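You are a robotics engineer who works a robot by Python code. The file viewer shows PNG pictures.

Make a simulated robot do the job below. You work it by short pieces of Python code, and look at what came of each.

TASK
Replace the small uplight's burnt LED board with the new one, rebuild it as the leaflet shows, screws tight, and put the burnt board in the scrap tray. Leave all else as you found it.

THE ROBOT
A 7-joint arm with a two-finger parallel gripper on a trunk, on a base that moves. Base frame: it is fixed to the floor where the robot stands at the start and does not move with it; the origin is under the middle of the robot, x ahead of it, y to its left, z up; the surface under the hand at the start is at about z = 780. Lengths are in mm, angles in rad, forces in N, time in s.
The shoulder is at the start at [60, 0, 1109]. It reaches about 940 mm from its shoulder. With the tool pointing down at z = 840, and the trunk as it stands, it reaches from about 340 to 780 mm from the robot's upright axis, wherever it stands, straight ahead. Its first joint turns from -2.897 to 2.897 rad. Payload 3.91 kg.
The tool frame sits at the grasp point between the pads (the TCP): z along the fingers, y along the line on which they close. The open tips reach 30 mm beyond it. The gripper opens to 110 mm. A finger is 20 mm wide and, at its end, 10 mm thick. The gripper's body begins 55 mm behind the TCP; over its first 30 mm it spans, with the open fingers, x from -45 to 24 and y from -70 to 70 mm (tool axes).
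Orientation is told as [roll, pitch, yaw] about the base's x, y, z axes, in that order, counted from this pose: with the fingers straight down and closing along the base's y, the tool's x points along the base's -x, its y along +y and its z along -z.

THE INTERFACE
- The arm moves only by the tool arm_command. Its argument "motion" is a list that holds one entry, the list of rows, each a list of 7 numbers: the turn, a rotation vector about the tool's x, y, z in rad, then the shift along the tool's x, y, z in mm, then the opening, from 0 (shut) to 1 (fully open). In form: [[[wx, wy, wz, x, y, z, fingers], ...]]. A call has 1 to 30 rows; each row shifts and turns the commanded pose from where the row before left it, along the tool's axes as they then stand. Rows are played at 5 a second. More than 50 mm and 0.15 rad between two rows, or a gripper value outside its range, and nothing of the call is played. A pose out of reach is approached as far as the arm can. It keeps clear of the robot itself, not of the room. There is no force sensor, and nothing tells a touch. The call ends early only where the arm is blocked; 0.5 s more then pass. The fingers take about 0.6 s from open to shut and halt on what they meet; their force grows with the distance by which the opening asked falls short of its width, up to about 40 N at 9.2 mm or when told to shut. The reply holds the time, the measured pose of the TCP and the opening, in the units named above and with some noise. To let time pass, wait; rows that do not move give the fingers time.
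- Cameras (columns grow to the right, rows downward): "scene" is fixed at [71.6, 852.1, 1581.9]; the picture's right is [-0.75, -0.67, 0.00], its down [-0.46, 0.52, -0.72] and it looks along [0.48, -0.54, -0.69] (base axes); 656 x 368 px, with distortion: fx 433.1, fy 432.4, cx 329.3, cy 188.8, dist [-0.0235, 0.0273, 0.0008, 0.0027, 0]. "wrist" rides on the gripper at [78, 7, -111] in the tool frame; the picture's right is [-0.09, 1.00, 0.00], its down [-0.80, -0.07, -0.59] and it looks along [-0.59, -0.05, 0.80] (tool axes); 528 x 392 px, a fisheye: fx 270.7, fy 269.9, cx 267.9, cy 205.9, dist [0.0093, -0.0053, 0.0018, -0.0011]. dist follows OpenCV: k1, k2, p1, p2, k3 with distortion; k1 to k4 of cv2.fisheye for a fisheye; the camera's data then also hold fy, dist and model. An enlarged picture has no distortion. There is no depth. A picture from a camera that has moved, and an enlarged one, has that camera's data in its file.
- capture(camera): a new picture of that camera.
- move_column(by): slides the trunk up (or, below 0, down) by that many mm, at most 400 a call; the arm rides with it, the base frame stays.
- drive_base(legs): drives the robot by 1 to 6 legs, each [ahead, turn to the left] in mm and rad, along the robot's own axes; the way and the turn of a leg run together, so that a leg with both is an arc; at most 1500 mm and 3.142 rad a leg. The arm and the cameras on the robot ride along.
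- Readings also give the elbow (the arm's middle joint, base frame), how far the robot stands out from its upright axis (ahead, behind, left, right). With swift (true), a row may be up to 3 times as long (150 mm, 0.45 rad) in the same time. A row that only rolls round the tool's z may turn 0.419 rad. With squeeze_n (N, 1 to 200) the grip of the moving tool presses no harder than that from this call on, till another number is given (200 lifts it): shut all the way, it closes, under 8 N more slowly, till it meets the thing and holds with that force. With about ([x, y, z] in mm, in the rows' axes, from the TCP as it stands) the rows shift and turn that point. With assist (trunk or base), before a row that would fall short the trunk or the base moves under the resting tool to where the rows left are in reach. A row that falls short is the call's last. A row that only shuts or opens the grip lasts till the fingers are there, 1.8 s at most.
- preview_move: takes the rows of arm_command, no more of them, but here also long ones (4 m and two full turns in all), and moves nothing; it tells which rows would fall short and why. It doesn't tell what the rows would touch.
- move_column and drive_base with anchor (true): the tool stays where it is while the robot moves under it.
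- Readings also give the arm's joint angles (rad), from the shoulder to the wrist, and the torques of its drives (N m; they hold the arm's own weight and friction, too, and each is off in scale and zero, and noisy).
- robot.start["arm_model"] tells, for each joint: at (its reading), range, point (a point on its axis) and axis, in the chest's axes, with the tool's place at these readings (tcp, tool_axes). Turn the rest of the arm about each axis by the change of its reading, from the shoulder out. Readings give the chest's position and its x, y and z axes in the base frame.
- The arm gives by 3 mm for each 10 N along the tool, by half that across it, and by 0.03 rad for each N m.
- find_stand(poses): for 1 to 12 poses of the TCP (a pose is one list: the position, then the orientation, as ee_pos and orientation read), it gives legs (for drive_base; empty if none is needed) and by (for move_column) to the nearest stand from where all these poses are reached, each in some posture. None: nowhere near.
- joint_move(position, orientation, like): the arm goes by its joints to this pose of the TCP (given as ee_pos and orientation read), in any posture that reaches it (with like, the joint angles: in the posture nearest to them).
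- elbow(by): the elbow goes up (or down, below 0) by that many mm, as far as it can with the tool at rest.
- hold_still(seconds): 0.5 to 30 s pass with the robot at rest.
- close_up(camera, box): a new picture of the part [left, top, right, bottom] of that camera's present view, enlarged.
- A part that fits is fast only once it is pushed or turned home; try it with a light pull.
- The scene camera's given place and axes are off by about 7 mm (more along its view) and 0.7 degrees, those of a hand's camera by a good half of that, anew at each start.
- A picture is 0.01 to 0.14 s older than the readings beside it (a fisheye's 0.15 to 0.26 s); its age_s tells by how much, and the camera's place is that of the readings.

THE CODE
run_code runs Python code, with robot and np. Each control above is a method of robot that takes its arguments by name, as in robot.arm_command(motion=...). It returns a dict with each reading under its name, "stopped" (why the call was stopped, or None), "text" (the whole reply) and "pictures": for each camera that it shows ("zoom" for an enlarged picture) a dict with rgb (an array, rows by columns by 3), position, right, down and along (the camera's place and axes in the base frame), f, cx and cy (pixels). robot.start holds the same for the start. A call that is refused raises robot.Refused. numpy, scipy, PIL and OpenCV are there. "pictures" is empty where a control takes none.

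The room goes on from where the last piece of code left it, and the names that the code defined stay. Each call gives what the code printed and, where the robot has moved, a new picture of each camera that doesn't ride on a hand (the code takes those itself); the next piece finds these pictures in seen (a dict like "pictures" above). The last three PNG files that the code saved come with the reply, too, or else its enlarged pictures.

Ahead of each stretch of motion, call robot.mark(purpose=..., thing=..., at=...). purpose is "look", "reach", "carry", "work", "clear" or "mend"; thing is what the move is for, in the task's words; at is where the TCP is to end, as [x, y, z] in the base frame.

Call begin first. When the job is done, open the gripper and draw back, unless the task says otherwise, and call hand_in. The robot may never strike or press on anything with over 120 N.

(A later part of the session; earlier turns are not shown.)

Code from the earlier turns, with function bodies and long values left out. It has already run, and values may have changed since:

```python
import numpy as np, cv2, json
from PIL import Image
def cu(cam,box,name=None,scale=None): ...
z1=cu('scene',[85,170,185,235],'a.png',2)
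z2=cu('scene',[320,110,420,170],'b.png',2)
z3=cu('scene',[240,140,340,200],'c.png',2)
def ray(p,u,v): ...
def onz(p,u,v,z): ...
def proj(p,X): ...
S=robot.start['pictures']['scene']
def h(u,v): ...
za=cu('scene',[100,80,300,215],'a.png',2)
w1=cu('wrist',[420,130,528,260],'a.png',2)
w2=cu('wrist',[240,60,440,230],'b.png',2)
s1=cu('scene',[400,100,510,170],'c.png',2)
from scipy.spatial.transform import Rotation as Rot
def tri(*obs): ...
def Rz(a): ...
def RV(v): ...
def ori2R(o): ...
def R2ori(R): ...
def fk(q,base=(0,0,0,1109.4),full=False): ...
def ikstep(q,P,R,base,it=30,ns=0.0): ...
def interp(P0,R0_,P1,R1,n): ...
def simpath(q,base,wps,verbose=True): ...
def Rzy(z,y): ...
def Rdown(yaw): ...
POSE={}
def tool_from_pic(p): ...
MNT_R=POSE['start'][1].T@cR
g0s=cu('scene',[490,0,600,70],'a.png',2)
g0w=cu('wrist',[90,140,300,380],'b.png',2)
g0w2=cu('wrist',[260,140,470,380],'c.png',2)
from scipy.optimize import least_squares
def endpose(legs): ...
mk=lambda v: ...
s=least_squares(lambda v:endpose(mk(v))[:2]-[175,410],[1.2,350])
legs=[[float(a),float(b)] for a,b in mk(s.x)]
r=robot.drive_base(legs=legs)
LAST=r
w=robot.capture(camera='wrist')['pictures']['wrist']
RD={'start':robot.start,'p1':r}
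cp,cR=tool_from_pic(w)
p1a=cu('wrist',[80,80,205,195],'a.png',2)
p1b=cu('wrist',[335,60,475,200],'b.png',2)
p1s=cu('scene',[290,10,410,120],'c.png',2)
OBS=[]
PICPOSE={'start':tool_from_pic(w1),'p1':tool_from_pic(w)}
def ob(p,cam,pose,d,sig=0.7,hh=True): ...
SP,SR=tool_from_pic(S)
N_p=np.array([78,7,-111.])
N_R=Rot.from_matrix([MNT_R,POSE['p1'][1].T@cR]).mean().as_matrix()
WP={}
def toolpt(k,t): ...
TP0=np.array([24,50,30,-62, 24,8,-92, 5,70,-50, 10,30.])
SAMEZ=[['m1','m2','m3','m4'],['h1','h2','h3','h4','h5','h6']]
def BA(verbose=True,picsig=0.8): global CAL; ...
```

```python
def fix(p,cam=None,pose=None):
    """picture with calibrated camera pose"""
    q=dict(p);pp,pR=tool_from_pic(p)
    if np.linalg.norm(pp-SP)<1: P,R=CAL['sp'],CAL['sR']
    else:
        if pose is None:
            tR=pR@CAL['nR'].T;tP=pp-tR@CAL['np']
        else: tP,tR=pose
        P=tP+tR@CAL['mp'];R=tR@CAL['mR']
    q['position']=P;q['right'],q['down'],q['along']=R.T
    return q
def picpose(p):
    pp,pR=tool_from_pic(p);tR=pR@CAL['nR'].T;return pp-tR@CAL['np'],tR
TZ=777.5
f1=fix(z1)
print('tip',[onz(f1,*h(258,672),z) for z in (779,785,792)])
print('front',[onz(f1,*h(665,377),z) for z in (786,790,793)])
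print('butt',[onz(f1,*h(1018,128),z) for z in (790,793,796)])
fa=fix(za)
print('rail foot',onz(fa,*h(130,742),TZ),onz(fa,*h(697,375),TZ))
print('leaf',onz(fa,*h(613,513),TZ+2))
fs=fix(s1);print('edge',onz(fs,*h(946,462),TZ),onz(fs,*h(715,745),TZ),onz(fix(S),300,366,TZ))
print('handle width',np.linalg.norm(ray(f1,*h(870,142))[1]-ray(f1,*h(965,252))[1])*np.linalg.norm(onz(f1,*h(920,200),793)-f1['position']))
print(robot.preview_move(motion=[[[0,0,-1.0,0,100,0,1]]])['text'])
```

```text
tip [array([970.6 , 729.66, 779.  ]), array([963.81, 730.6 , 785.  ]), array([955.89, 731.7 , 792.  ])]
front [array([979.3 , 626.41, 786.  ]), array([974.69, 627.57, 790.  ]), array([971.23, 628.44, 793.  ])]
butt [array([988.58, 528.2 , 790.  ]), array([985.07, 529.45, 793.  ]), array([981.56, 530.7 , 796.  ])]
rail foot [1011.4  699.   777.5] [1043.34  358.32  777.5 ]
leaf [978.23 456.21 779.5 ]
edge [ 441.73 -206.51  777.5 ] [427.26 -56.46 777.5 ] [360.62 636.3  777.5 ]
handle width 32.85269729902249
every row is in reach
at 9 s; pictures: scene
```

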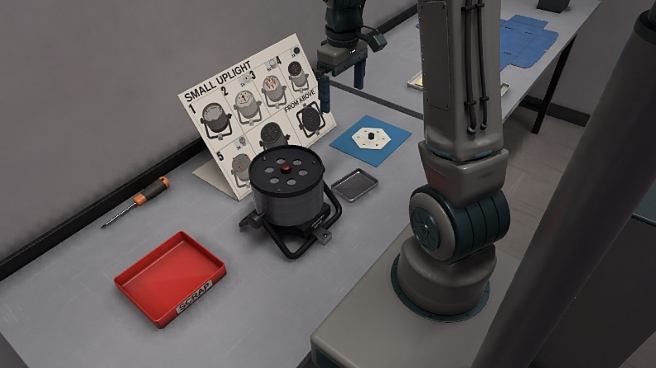

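```python
from scipy.interpolate import PchipInterpolator, CubicSpline
from scipy.spatial.transform import RotationSpline, Slerp
CMD=[CAL['ps']['p1'][0].copy(),CAL['ps']['p1'][1].copy(),1.0]
def ang(Ra,Rb): return np.linalg.norm(Rot.from_matrix(Ra.T@Rb).as_rotvec())
def plan(wps,v=45,w=0.14,op=None,opspan=(0,1),ramp=1.5,start=None,smooth=True):
    st=start or CMD
    Ps=[np.array(st[0],float)];Rs=[st[1]]
    for P,R in wps: Ps.append(np.array(P,float));Rs.append(Rs[-1] if R is None else R)
    s=np.r_[0,np.cumsum([max(np.linalg.norm(Ps[i+1]-Ps[i])/v,ang(Rs[i],Rs[i+1])/w,1e-3) for i in range(len(Ps)-1)])]
    u=np.linspace(0,s[-1],600)
    Pd=PchipInterpolator(s,np.array(Ps))(u) if smooth else np.array([np.interp(u,s,np.array(Ps)[:,k]) for k in range(3)]).T
    Rd=Slerp(s,Rot.from_matrix(np.array(Rs)))(u)
    ds=np.maximum(np.linalg.norm(np.diff(Pd,axis=0),axis=1)/v,(Rd[:-1].inv()*Rd[1:]).magnitude()/w)+1e-9
    c=np.r_[0,np.cumsum(ds)];n=max(1,int(np.ceil(c[-1]+(ramp if c[-1]>0.7 else 0))))
    while True:
        k=np.arange(n)+.5;vel=np.minimum(1,np.minimum(k+.3,n-k+.3)/(ramp+.6)) if ramp else np.ones(n)
        if (vel/vel.sum()*c[-1]).max()<=1.0: break
        n+=1
    cs=np.cumsum(vel)/vel.sum()*c[-1];uu=np.clip(np.interp(cs,c,u),0,s[-1]);uu[-1]=s[-1]
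    Pn=np.array([np.interp(uu,u,Pd[:,k]) for k in range(3)]).T;Rn=Slerp(s,Rot.from_matrix(np.array(Rs)))(uu).as_matrix()
    o0=st[2];o1=o0 if op is None else op/110
    fr=np.clip(((np.arange(n)+1)/n-opspan[0])/max(opspan[1]-opspan[0],1e-6),0,1)
    return [(Pn[i],Rn[i],o0+(o1-o0)*fr[i]) for i in range(n)]
def torows(poses):
    P,R=CMD[0],CMD[1];rows=[]
    for p,r_,o in poses:
        wv=Rot.from_matrix(R.T@r_).as_rotvec();wv[np.abs(wv)<1e-9]=0;d=R.T@(p-P);d[np.abs(d)<1e-7]=0
        rows.append([float(a) for a in (*wv,*d,min(1,max(0,o)))]);P,R=p,r_
    return rows
LOG=[]
def report(r):
    P=np.array(r['ee_pos']);R=ori2R(r['orientation'])
    print('t',r['clock'],'ee',P,'dP',P-CMD[0],'dR(mrad)',1000*Rot.from_matrix(R@CMD[1].T).as_rotvec(),'open',r['opening'],'q',np.array(r['joint angles']),'tau',np.array(r['joint torques']),'elbow',np.array(r['elbow']),'trunk',r['trunk travel left (down, up)'],'STOP: '+str(r['stopped']) if r['stopped'] else '')
def play(poses,quiet=False,**kw):
    global LAST
    for i in range(0,len(poses),30):
        part=poses[i:i+30];r=robot.arm_command(motion=[torows(part)],**kw);LAST=r
        CMD[:]=[np.array(part[-1][0]),part[-1][1],part[-1][2]];LOG.append((r,list(CMD)))
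        if r['stopped']:
            report(r);print(r['text']);raise RuntimeError('stopped')
    if not quiet: report(r)
    return r
def prev(poses):
    rows=torows(poses)
    if len(rows)>30:
        idx=np.unique(np.linspace(0,len(poses)-1,30).round().astype(int));rows=torows([poses[i] for i in idx])
    t=robot.preview_move(motion=[rows])['text'];return t
def go(wps,check=True,**kw):
    ak={k:kw.pop(k) for k in ('squeeze_n','swift','quiet') if k in kw}
    ps=plan(wps,**kw)
    if check:
        t=prev(ps)
        if 'every row is in reach' not in t: print(t);raise RuntimeError('reach')
    return play(ps,**ak)
def grip(mm,n=1,**kw): return play([(CMD[0],CMD[1],mm/110)]*n,**kw)
def mark(purpose,thing,at): robot.mark(purpose=purpose,thing=thing,at=[float(round(a,1)) for a in at])
def snap(name=None,scale=2):
    w=robot.capture(camera='wrist')['pictures']['wrist']
    if name: Image.fromarray(w['rgb']).resize((528*scale,392*scale),Image.LANCZOS).save(name)
    return w
def keep(name,w):
    POSE[name]=(np.array(LAST['ee_pos']),ori2R(LAST['orientation']));PICPOSE[name]=tool_from_pic(w);RD[name]=LAST
    P,R=picpose(w);print('pic pose - cmd',P-CMD[0],1000*Rot.from_matrix(R@CMD[1].T).as_rotvec())
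sdaz=np.pi/2+0.10
sda=np.array([np.cos(sdaz),np.sin(sdaz),0])
Rp=RV(sda*-0.28)@Rdown(sdaz-np.pi)
G=np.array([979,575,793.])
pre=G-Rp[:,2]*135
print(pre,Rp)
wps=[((720,470,1075),Slerp([0,1],Rot.from_matrix([CMD[1],Rp]))(0.55).as_matrix()),((865,570,1010),Rp),(pre,Rp)]
ps=plan(wps,op=46);print(len(ps),prev(ps))
mark('reach','screwdriver',pre)
r=go(wps,op=46)
w=snap('a.png');keep('p2',w)
```

```text
[941.88 571.28 922.74] [[-0.1   0.96  0.27]
 [ 1.    0.1   0.03]
 [-0.    0.28 -0.96]]
16 every row is in reach
t 12.3 ee [942.2 570.3 922.8] dP [ 0.32 -0.98  0.06] dR(mrad) [-0.2   1.99  2.8 ] open 46.1 q [-0.25  1.06 -0.2   1.04  0.2   0.78  1.59] tau [  0.1  -26.02  -1.42  -6.75   0.    -0.42   0.04] elbow [ 568.1  516.1 1262. ] trunk [-554.0, 56.0] 
pic pose - cmd [ 0.09 -2.45  1.36] [-2.99  2.57  3.38]
at 12 s; pictures: scene, a.png
```

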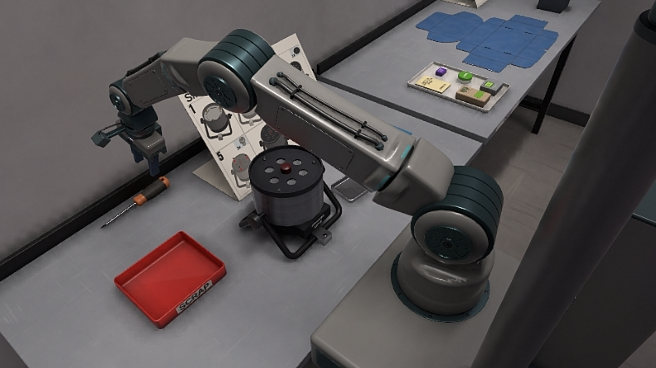

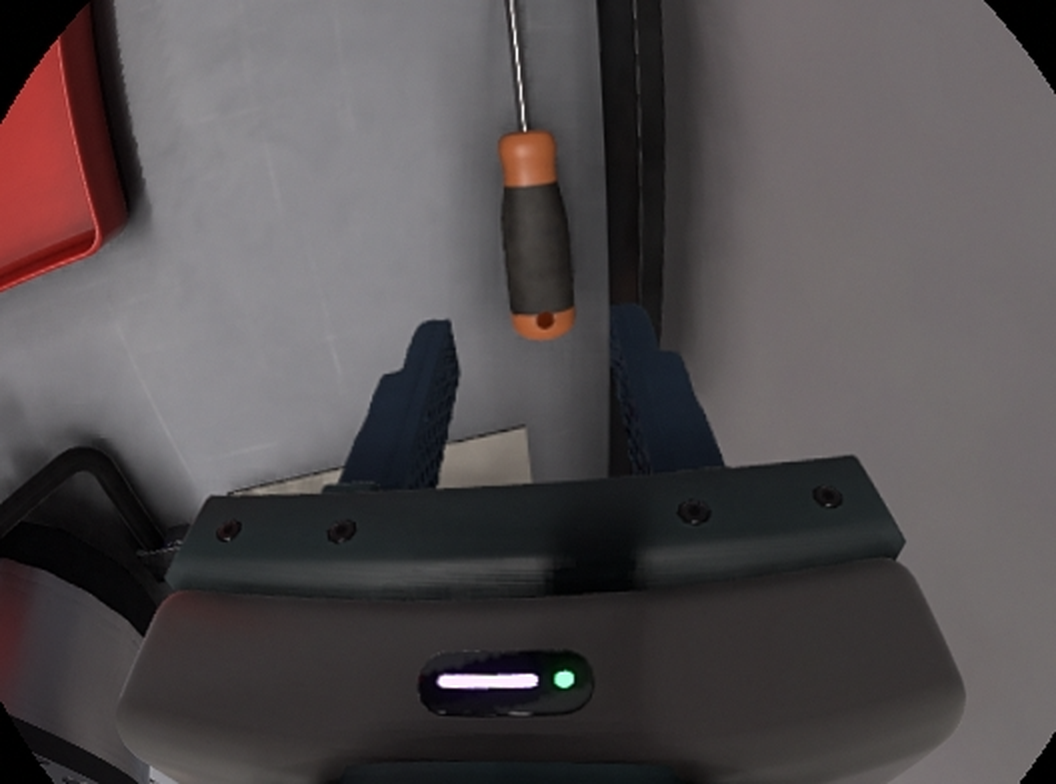

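```python
p2a=cu('wrist',[205,55,335,185],'a.png',2)
p2b=cu('wrist',[200,0,330,70],'b.png',2)
p2s=cu('scene',[80,100,200,235],'c.png',2)
```

```text
at 12 s; pictures: a.png, b.png, c.png
```

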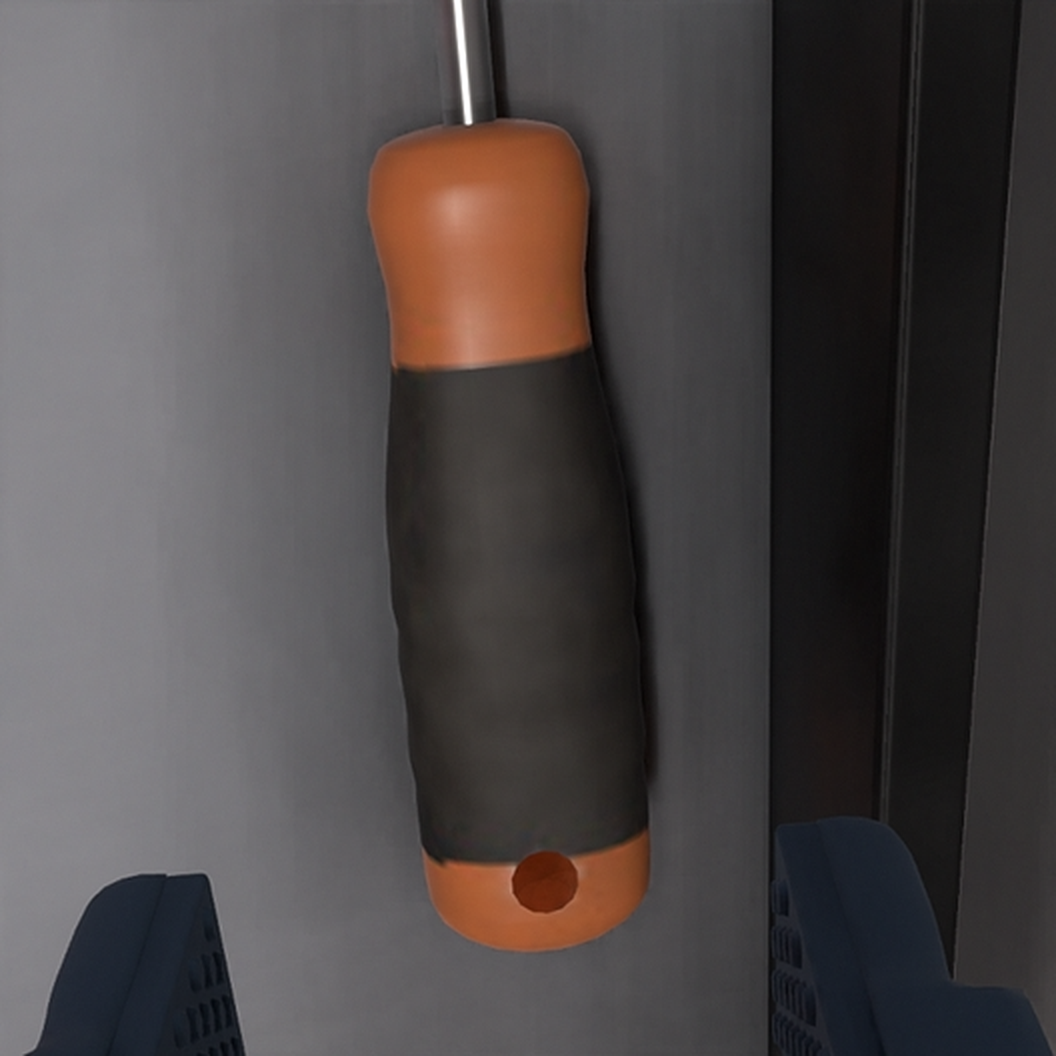

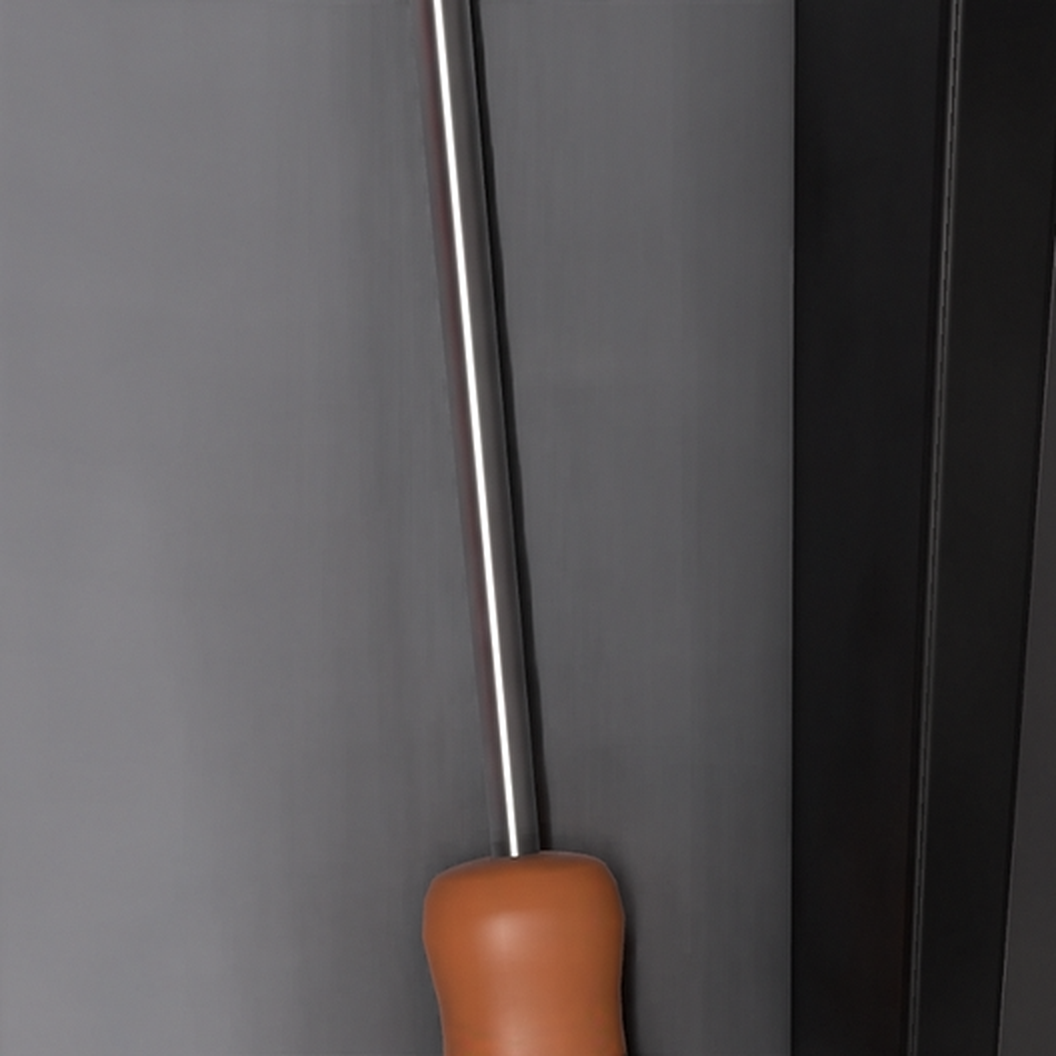

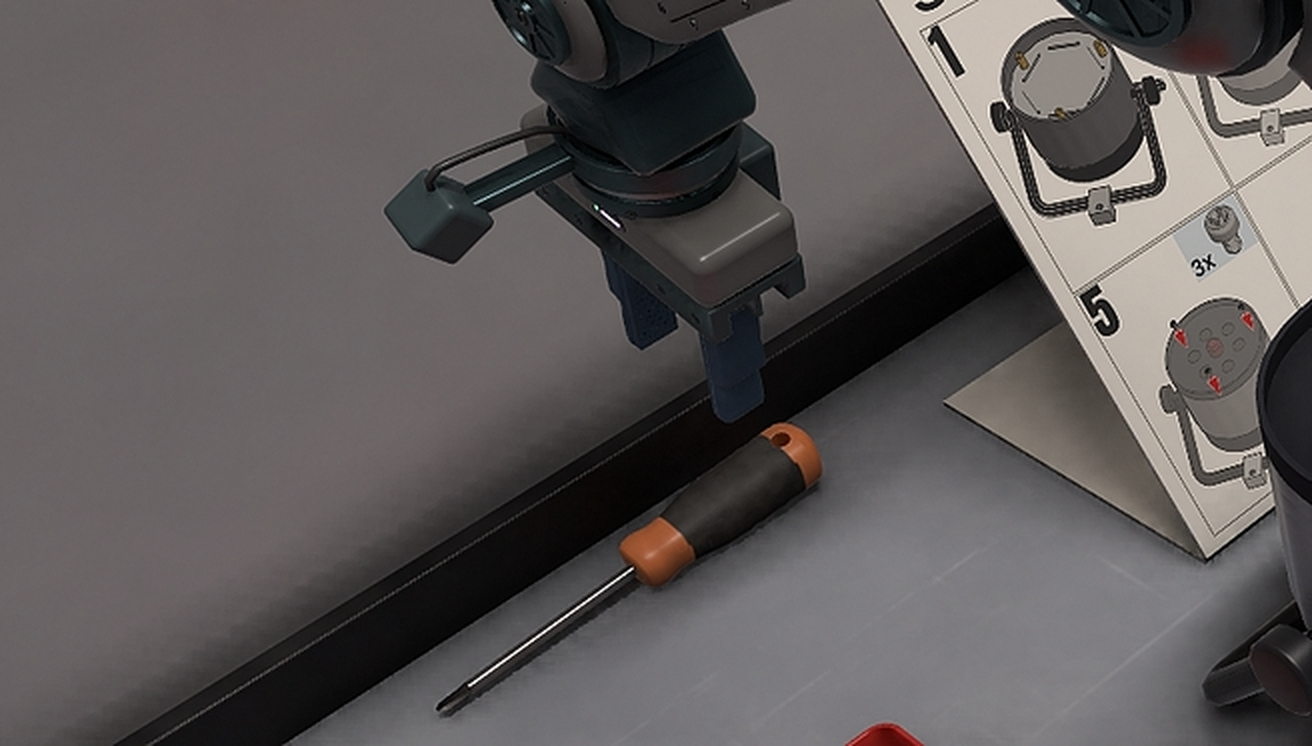

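```python
p2c=cu('wrist',[220,180,300,260],'a.png',2)
p2d=cu('wrist',[250,0,270,20],'b.png',2)
ob(p2a,'w','p2',dict(hole=(545,882)),1.5);ob(z1,'s',None,dict(hole=(972,109)),1.5)
ob(p2s,'s','p2',{'T_led':(596,208)},1.0)
BA()
def plane(p,a,b):
    o,d1=ray(p,*h(*a));_,d2=ray(p,*h(*b));n=np.cross(d1,d2);n/=np.linalg.norm(n);return n,n@o
def lineint(pl1,pl2,ys):
    return [np.linalg.solve(np.array([pl1[0],pl2[0],[0,1,0]]),[pl1[1],pl2[1],y]) for y in ys]
fa=fix(za);f1=fix(z1);fw=fix(p2a,pose=CAL['ps']['p2']);fwb=fix(p2b,pose=CAL['ps']['p2'])
print('rail foot',lineint(plane(fw,(772,0),(772,800)),plane(f1,(0,703),(1092,0)),[530,630]))
print('rail top',lineint(plane(fw,(912,0),(884,815)),plane(f1,(0,533),(853,0)),[530,630]))
print('rail back',lineint(plane(fw,(1021,0),(955,980)),plane(f1,(0,484),(790,0)),[530,630]))
print('axis',lineint(plane(fw,(469,124),(536,830)),plane(f1,(258,672),(978,155)),[530,575,630,730]))
print('rail foot on TZ',onz(fw,*h(772,400),TZ),onz(f1,*h(546,351),TZ))
for v,(a,b) in {200:(368,589),360:(391,592),500:(386,624),650:(398,640),830:(421,648)}.items():
    A=onz(fw,*h(a,v),793);B=onz(fw,*h(b,v),793);print(v,(A+B)/2,np.linalg.norm(ray(fw,*h(a,v))[1]-ray(fw,*h(b,v))[1])*np.linalg.norm((A+B)/2-fw['position']))
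```

```text
cost 20.381960112057335 
scene [  1.1    0.88  -9.69   4.2  -13.48  13.34] [2.03 1.72 2.33 1.51 2.46 1.46] 
wrist [ 0.37  1.57 -1.24  3.83 -0.87  3.66] [0.6  0.39 0.82 1.64 2.68 1.55] 
nom [-0.09  0.03 -0.12  0.14 -0.81 -0.49] 
tool [ 23.09  45.6   25.06 -63.32  24.6    6.53 -87.19   5.59  71.11 -47.73   9.48  29.97]
p1 [-0.87 -2.05  0.06  0.03  0.4   0.37]
p2 [-0.22 -0.23  0.43 -1.17  0.35  0.27]
start [ 0.32  0.49  0.57 -0.01  0.69 -1.2 ]
corner [ 441.94 -208.2   777.37] [1.41 1.73 2.09]
h1 [755.32 -26.52 784.49] [1.21 1.09 1.16]
h2 [706.29 -61.05 784.48] [1.09 1.05 1.15]
h3 [651.78 -35.46 784.49] [1.   1.   1.16]
h4 [646.61  24.   784.49] [0.98 0.9  1.16]
h5 [695.41  58.4  784.49] [1.05 0.88 1.16]
h6 [749.91  33.02 784.49] [1.17 0.97 1.16]
hole [979.24 535.9  811.3 ] [1.16 1.1  2.27]
leaf [789.44 435.2  782.29] [1.83 1.43 1.8 ]
m1 [794.38 -93.61 780.72] [1.43 1.35 1.1 ]
m2 [ 624.93 -108.37  780.72] [1.03 1.07 1.1 ]
m3 [607.75  90.74 780.72] [0.97 0.78 1.1 ]
m4 [776.34 105.68 780.71] [1.27 0.92 1.1 ]
sL [600.91 444.29 948.11] [0.93 0.72 1.13]
sR [611.34 330.72 948.03] [0.87 0.68 1.11]
rail foot [array([1025.41,  530.  ,  779.81]), array([1015.94,  630.  ,  780.33])]
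rail top [array([1025.91,  530.  ,  818.53]), array([1015.91,  630.  ,  819.25])]
rail back [array([1038.3 ,  530.  ,  818.17]), array([1028.56,  630.  ,  819.29])]
axis [array([983.2 , 530.  , 795.78]), array([979.01, 575.  , 793.43]), array([973.89, 630.  , 790.57]), array([964.58, 730.  , 785.36])]
rail foot on TZ [1021.01  587.68  777.5 ] [1019.06  633.65  777.5 ]
200 [975.32 615.28 793.  ] 25.947347367566326
360 [976.9  597.72 793.  ] 24.716716058561342
500 [978.8  580.91 793.  ] 30.52200458604323
650 [980.9  561.21 793.  ] 32.54047893520391
830 [983.45 534.92 793.  ] 32.41089623425225
at 12 s; pictures: a.png, b.png
```

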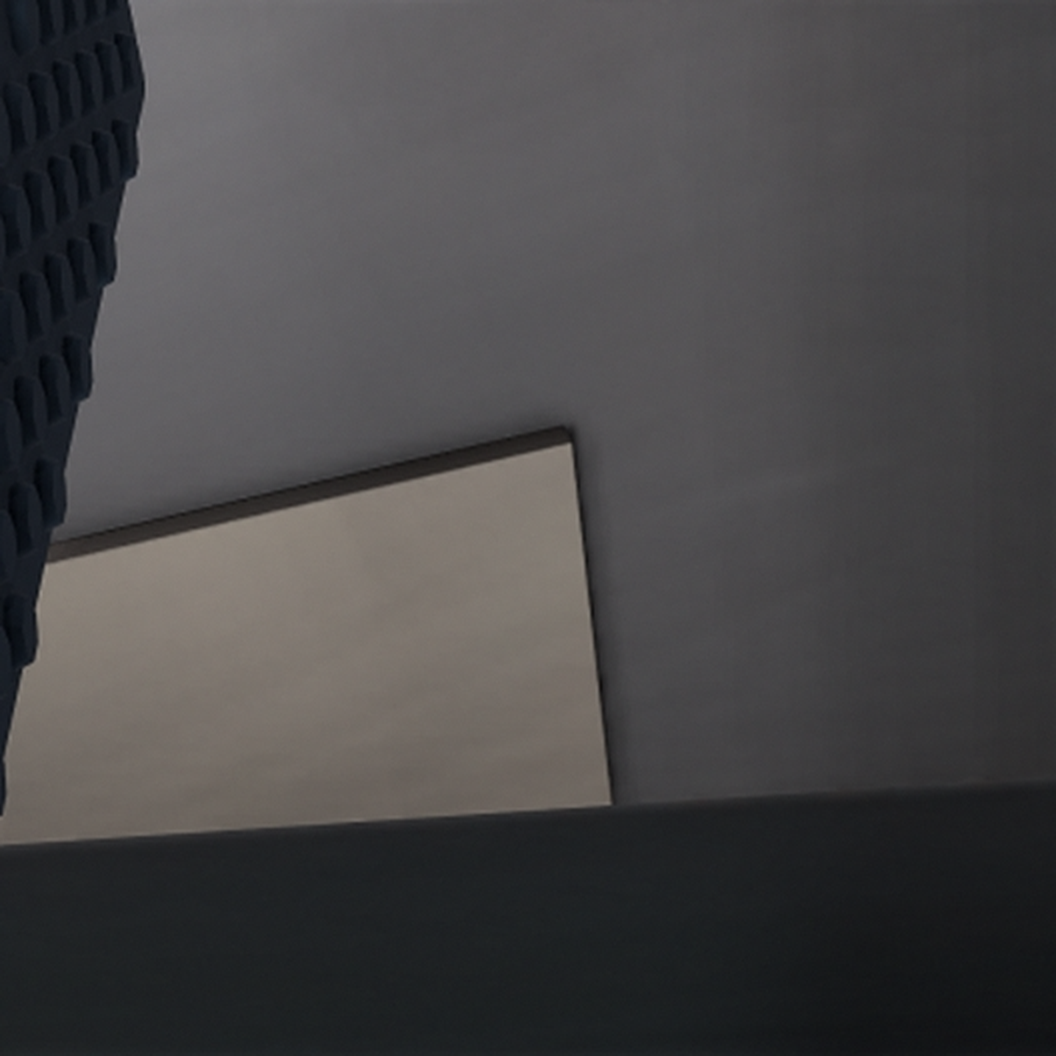

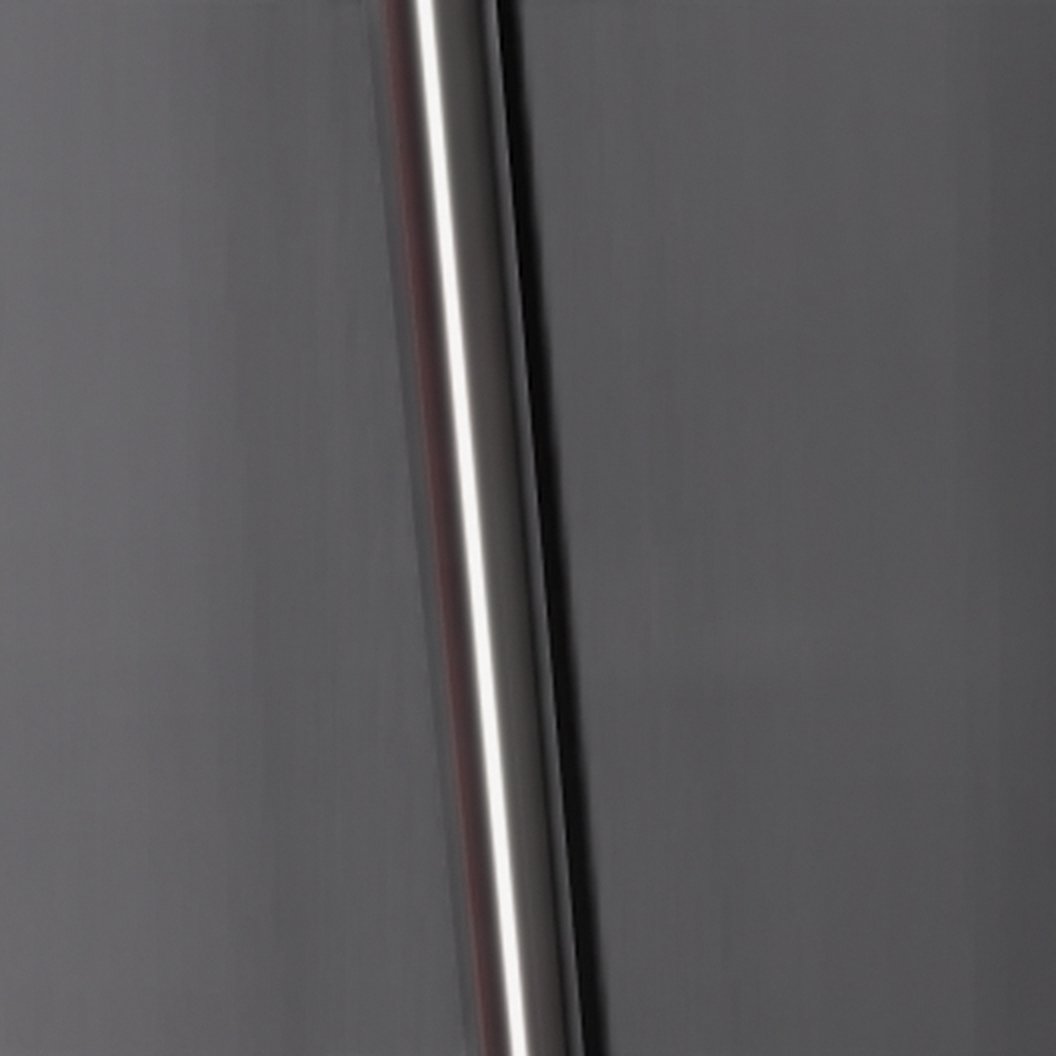

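```python
TZ=779.5
ob(p2c,'w','p2',dict(leafb=(572,443)),1.5);ob(za,'s',None,dict(leafb=(613,513)),1.5)
BA(False);print(WP['leafb'],WP['m1'])
sdx=np.array([-0.093,1,-0.052]);sdx/=np.linalg.norm(sdx)
def Rxz(x,z):
    x=np.array(x,float);x/=np.linalg.norm(x);z=np.array(z,float);z=z-x*(z@x);z/=np.linalg.norm(z);return np.array([x,np.cross(z,x),z]).T
Rg=RV(sdx*-0.26)@Rxz(sdx,[0,0,-1])
G=np.array([979.85,566,794.6]);SD_HOME=(G.copy(),Rg.copy())
Pg=G-Rg[:,2]*24
print(Pg,Rg)
mark('reach','screwdriver',Pg)
r=go([(Pg-Rg[:,2]*40,Rg),(Pg,Rg)],v=30,op=42,opspan=(0,.5),ramp=2)
w=snap('a.png');keep('p3',w)
p3s=cu('scene',[105,140,205,225],'b.png',2)
```

```text
[977.06 452.5  782.68] [794.41 -93.72 780.76]
[973.6  566.62 817.76] [[-0.09  0.96  0.26]
 [ 0.99  0.1  -0.03]
 [-0.05  0.26 -0.97]]
t 13.7 ee [974.6 566.2 817.7] dP [ 1.   -0.42 -0.06] dR(mrad) [-4.54  2.58  4.9 ] open 41.9 q [-0.23  1.38 -0.24  0.69  0.18  0.84  1.65] tau [ -0.94 -26.58  -1.38  -6.11  -0.03  -0.34   0.13] elbow [ 596.5  516.3 1144.7] trunk [-554.0, 56.0] 
pic pose - cmd [ 1.94 -1.01 -0.22] [-4.11 -0.87  4.2 ]
at 14 s; pictures: scene, a.png, b.png
```

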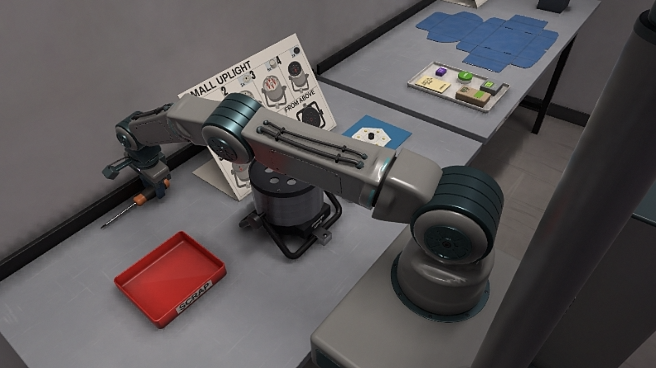

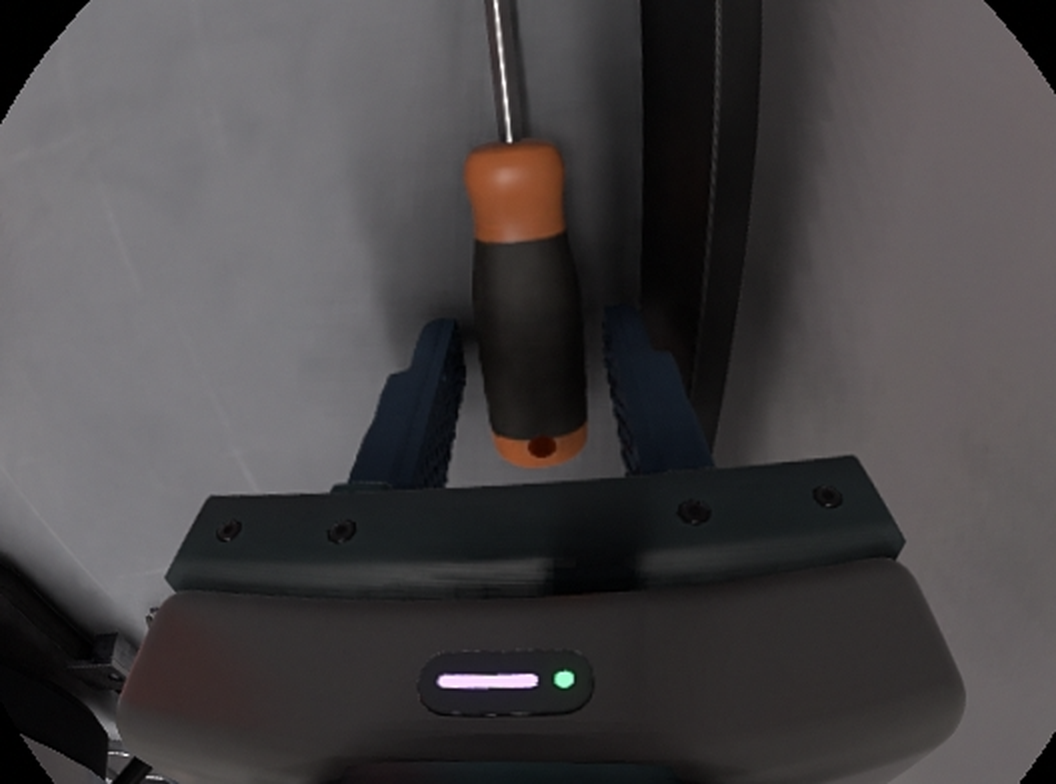

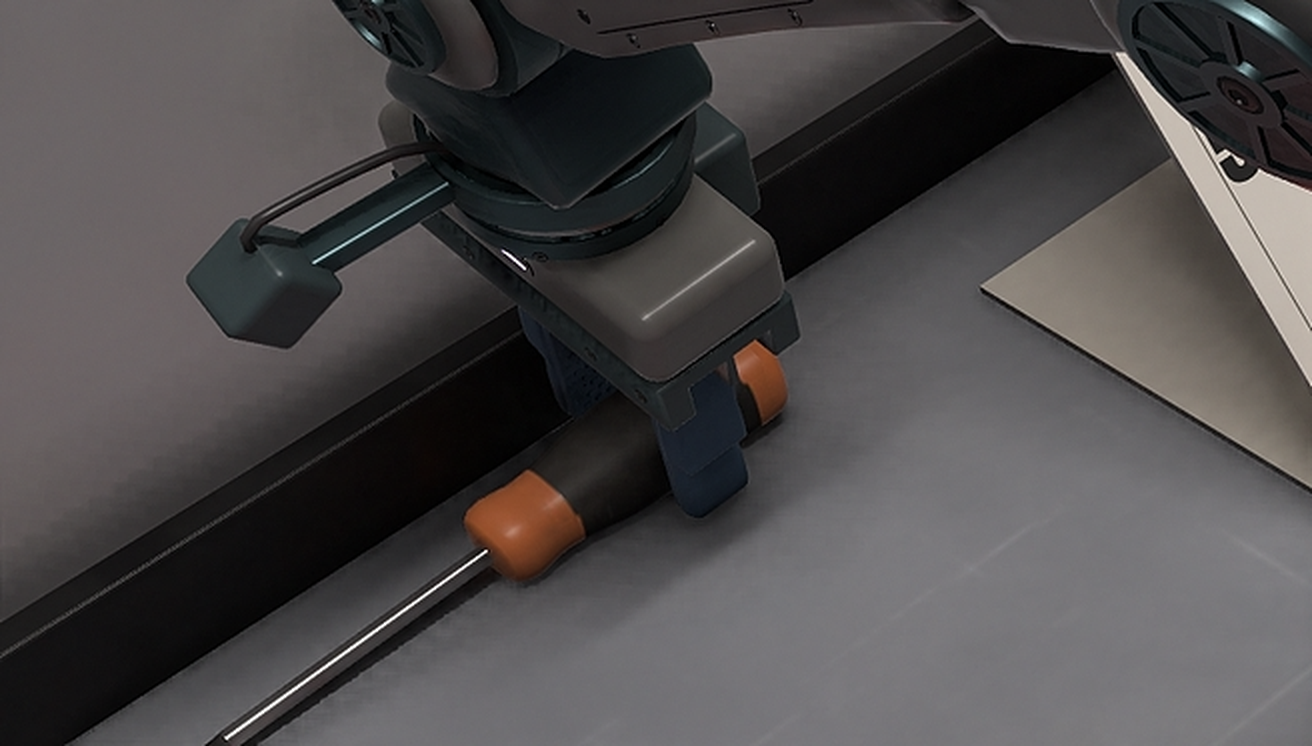

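```python
p3a=cu('wrist',[185,65,355,240],'a.png',2)
r=grip(0,squeeze_n=30)
p3b=cu('wrist',[185,65,355,240],'b.png',2)
p3t=cu('scene',[90,160,190,235],'c.png',2)
```

```text
t 14.5 ee [974.  565.  816.7] dP [ 0.4  -1.62 -1.06] dR(mrad) [-6.53  2.39  4.9 ] open 31.9 q [-0.23  1.38 -0.24  0.69  0.18  0.84  1.65] tau [ -0.43 -27.29  -1.23  -6.6    0.    -0.31   0.04] elbow [ 599.2  518.  1144.6] trunk [-554.0, 56.0]
at 15 s; pictures: scene, a.png, b.png, c.png
```

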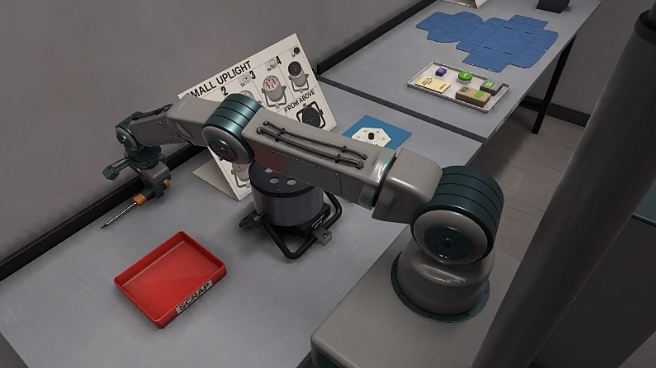

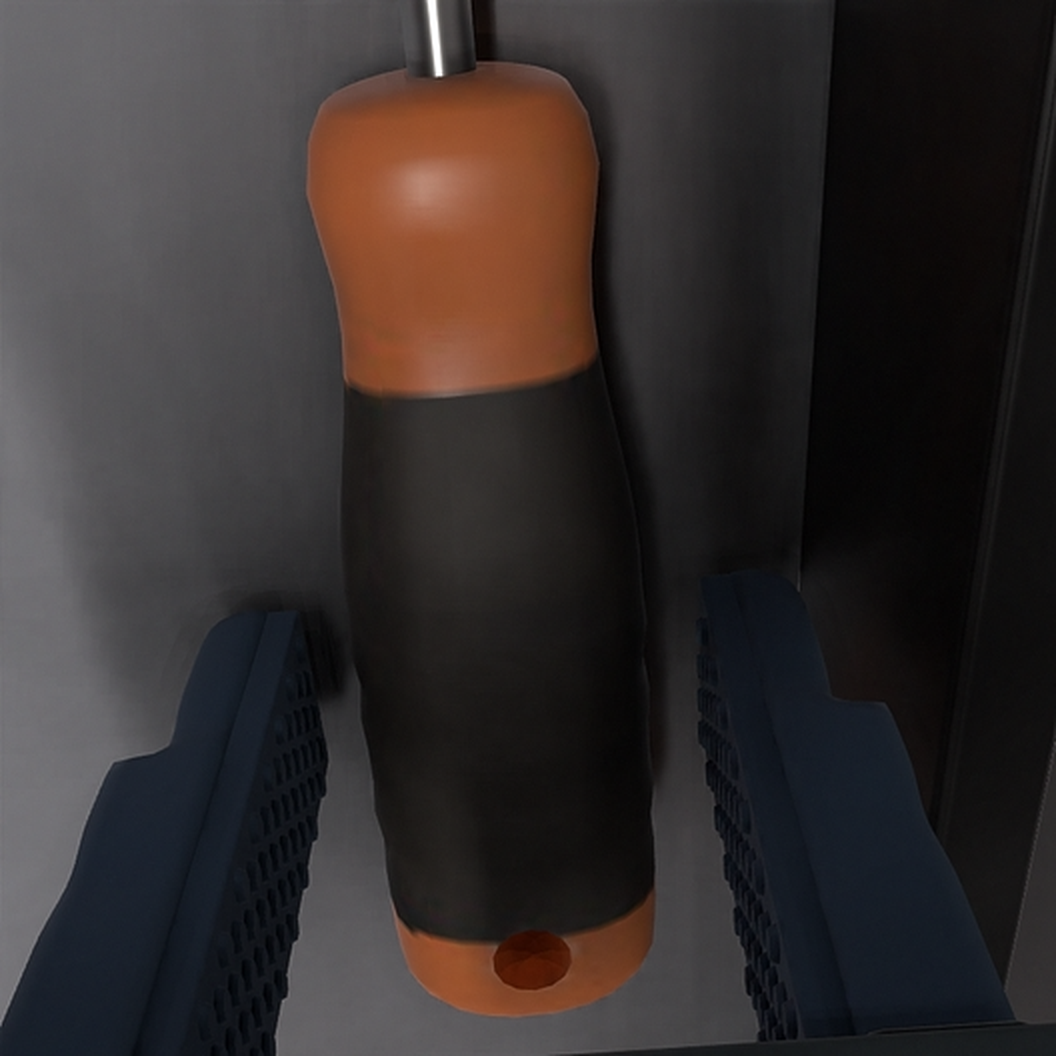

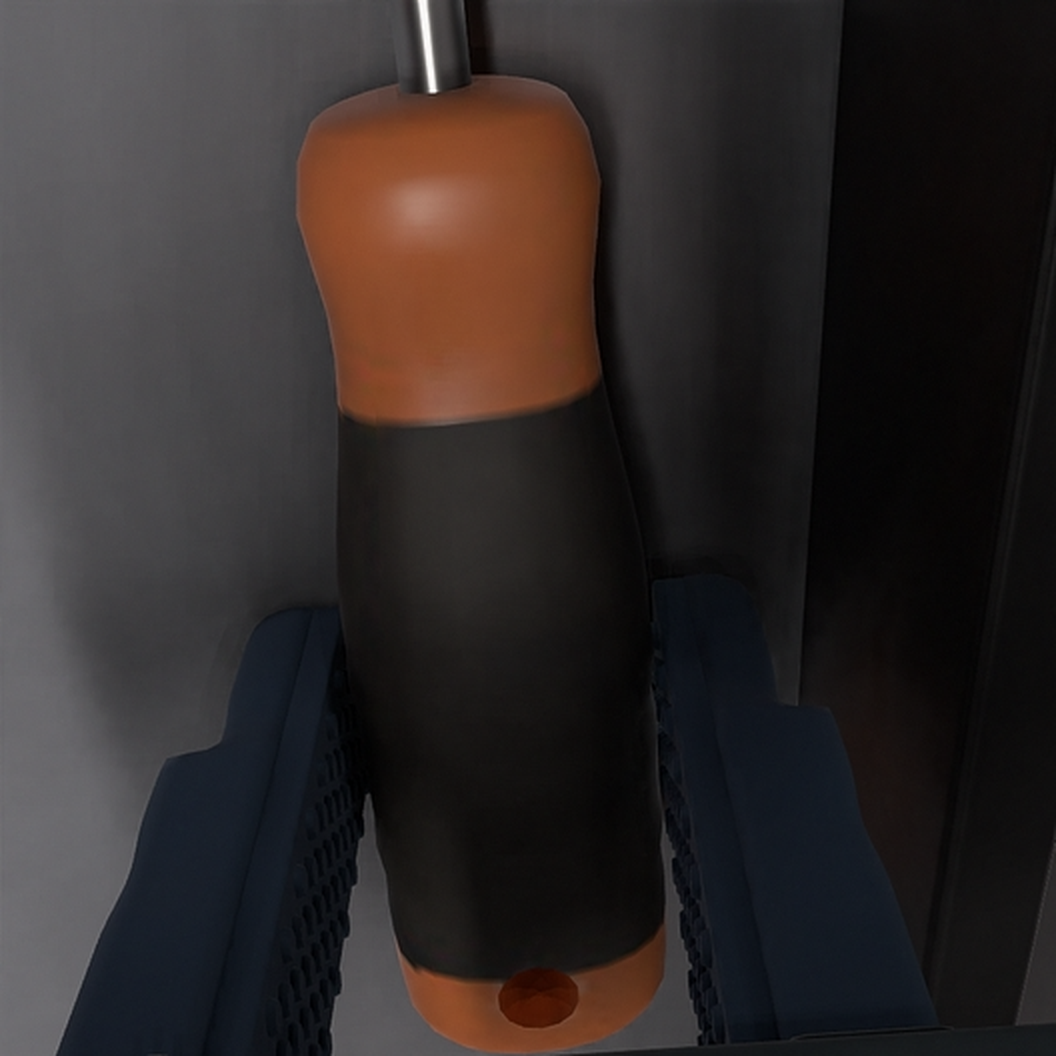

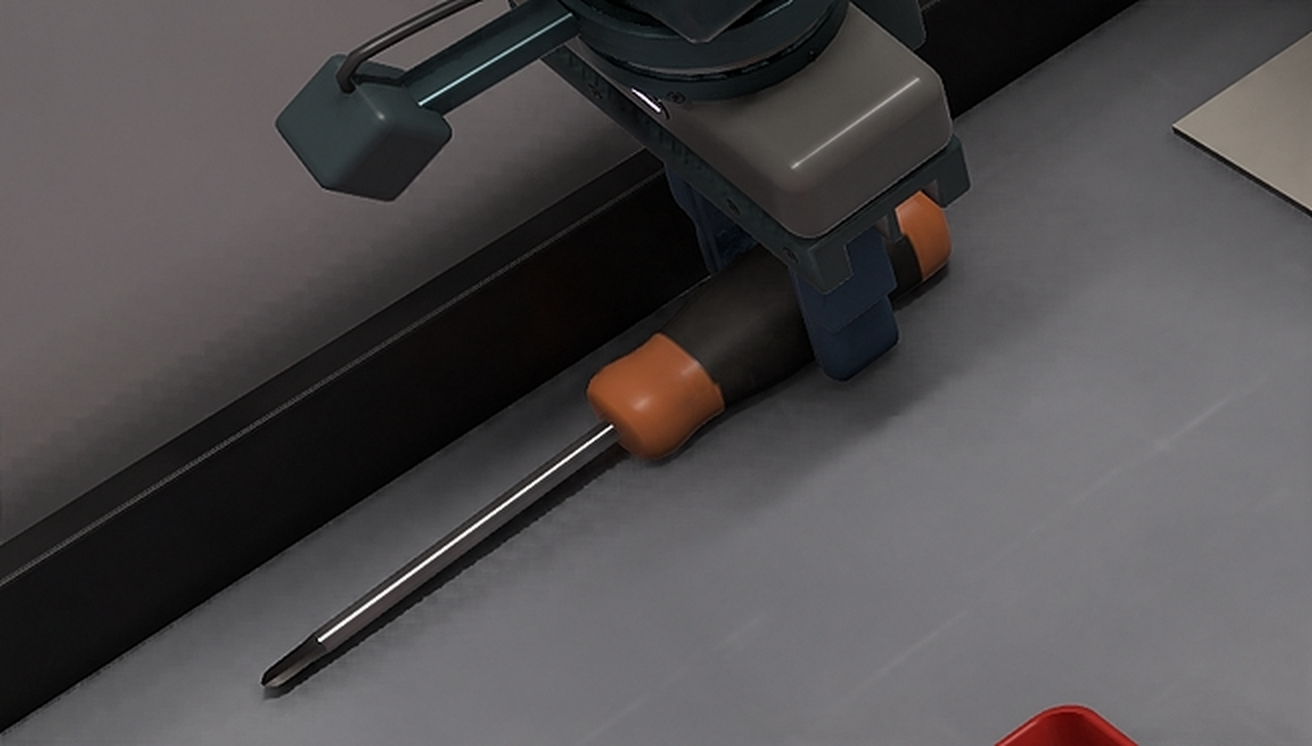

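```python
ob(p3a,'w','p3',dict(hole=(532,961)),1.5)
BA(False);print(WP['hole'],CAL['ps']['p3'][0]-CMD[0])
P3=CAL['ps']['p3']
fa3=fix(p3a,pose=P3);fb3=fix(p3b,pose=P3);ft=fix(p3t);f1=fix(z1)
for nm,fw,pts,fs,pp in (('before',fa3,((441,70),(524,900)),f1,((258,672),(665,378))),('after',fb3,((434,88),(530,930)),ft,((263,685),(613,428)))):
    A=lineint(plane(fw,*pts),plane(fs,*pp),[530,566,630,730]);print(nm,A,[(a-P3[0])@P3[1] for a in A])
    print(' front',tri((fw,h(*pts[0])),(fs,h(*pp[1]))))
p3c=cu('scene',[105,140,205,225],'b.png',2)
```

```text
[981.51 535.61 805.97] [ 1.12 -1.52  0.39]
before [array([984.64, 530.  , 792.81]), array([981.5 , 566.  , 790.62]), array([975.91, 630.  , 786.71]), array([967.18, 730.  , 780.62])] [array([-34.43,  -0.74,  28.06]), array([ 1.78, -0.42, 28.32]), array([66.13,  0.13, 28.77]), array([166.69,   1.  ,  29.48])]
 front (array([976.51, 623.76, 787.02]), [0.19, 0.19])
after [array([984.87, 530.  , 793.56]), array([981.27, 566.  , 791.39]), array([974.88, 630.  , 787.53]), array([964.89, 730.  , 781.5 ])] [array([-34.49,  -0.33,  27.4 ]), array([ 1.75, -0.45, 27.51]), array([66.19, -0.66, 27.71]), array([166.87,  -0.98,  28.03])]
 front (array([975.83, 623.35, 787.56]), [1.05, 1.05])
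at 15 s; pictures: b.png
```

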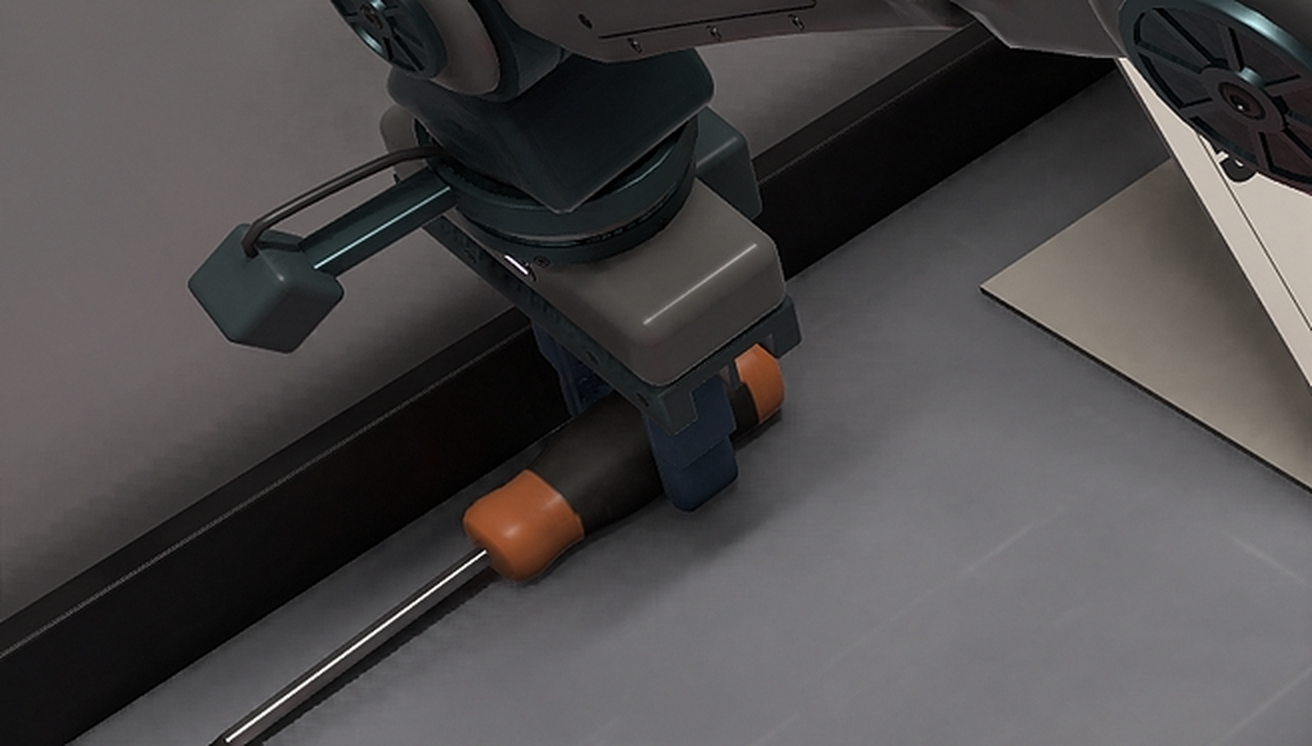

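```python
OBS[:]=[o for o in OBS if not (o[2] in('p2','p3'))and o[3] not in ('hole','leafb')]
for k in ('hole','leafb'): WP.pop(k,None)
w=snap();keep('p3',w)
BA(False)
def overlay(p,pts,name,pose=None,scale=2,lines=(),cols=None):
    f=fix(p,pose=pose);im=cv2.resize(p['rgb'],None,fx=scale,fy=scale,interpolation=cv2.INTER_CUBIC).copy()
    if len(pts):
        for u,v in proj(f,pts): cv2.drawMarker(im,(int(round((u+.5)*scale-.5)),int(round((v+.5)*scale-.5))),(0,255,0),cv2.MARKER_CROSS,10,1)
    for L in lines:
        uv=((proj(f,L)+.5)*scale-.5);cv2.polylines(im,[(uv*16).round().astype(np.int32)],False,(255,255,0),1,cv2.LINE_AA,4)
    Image.fromarray(im).save(name)
def avgpose(w=None):
    P=np.array(LAST['ee_pos']);R=ori2R(LAST['orientation'])
    P2,R2=picpose(w or snap());return (P+P2)/2,Rot.from_matrix([R,R2]).mean().as_matrix()
P,R=avgpose();t=CAL['t']
tp=[toolpt(k,t) for k in ('T_a+','T_a-','T_b+','T_b-','T_led')]+[[x,-26,z] for x in (-10,10) for z in (30,)]+[[x,-16,30] for x in (-10,10)]
overlay(p3t,[P+R@np.array(a) for a in tp],'a.png',lines=[[P+R@np.array([x,0,24]) for x in (-45,170)]])
fb3=fix(p3b,pose=(P,R));ft=fix(p3t)
A=lineint(plane(fb3,(434,88),(530,930)),plane(ft,(263,685),(613,428)),[530,566,630,730]);print(A,[(a-P)@R for a in A])
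for v,(a,b) in {880:(388,665),200:(297,601)}.items():
    o,d1=ray(fb3,*h(a,v));_,d2=ray(fb3,*h(b,v));dm=(d1+d2)/np.linalg.norm(d1+d2)
    for z in (22,24,26,28):
        ot=(o-P)@R;dt=dm@R;s_=(z-ot[2])/dt[2];print(v,z,(ot+dt*s_),np.linalg.norm(d1-d2)*s_)
```

```text
pic pose - cmd [ 0.35 -1.25 -0.32] [-5.45  3.36  3.98]
[array([983.36, 530.  , 796.72]), array([979.73, 566.  , 794.52]), array([973.28, 630.  , 790.6 ]), array([963.2 , 730.  , 784.48])] [array([-34.58,  -0.06,  23.21]), array([ 1.66, -0.19, 23.28]), array([66.11, -0.43, 23.42]), array([166.8 ,  -0.8 ,  23.64])]
880 22 [-23.17   0.23  22.  ] 32.065917398540954
880 24 [-24.68   0.1   24.  ] 32.5423266727381
880 26 [-26.18  -0.02  26.  ] 33.01873594693524
880 28 [-27.68  -0.14  28.  ] 33.49514522113238
200 22 [50.57 -0.04 22.  ] 26.07463068176861
200 24 [50.16 -0.16 24.  ] 26.462026299479056
200 26 [49.75 -0.29 26.  ] 26.849421917189503
200 28 [49.35 -0.42 28.  ] 27.236817534899945
at 15 s; pictures: a.png
```

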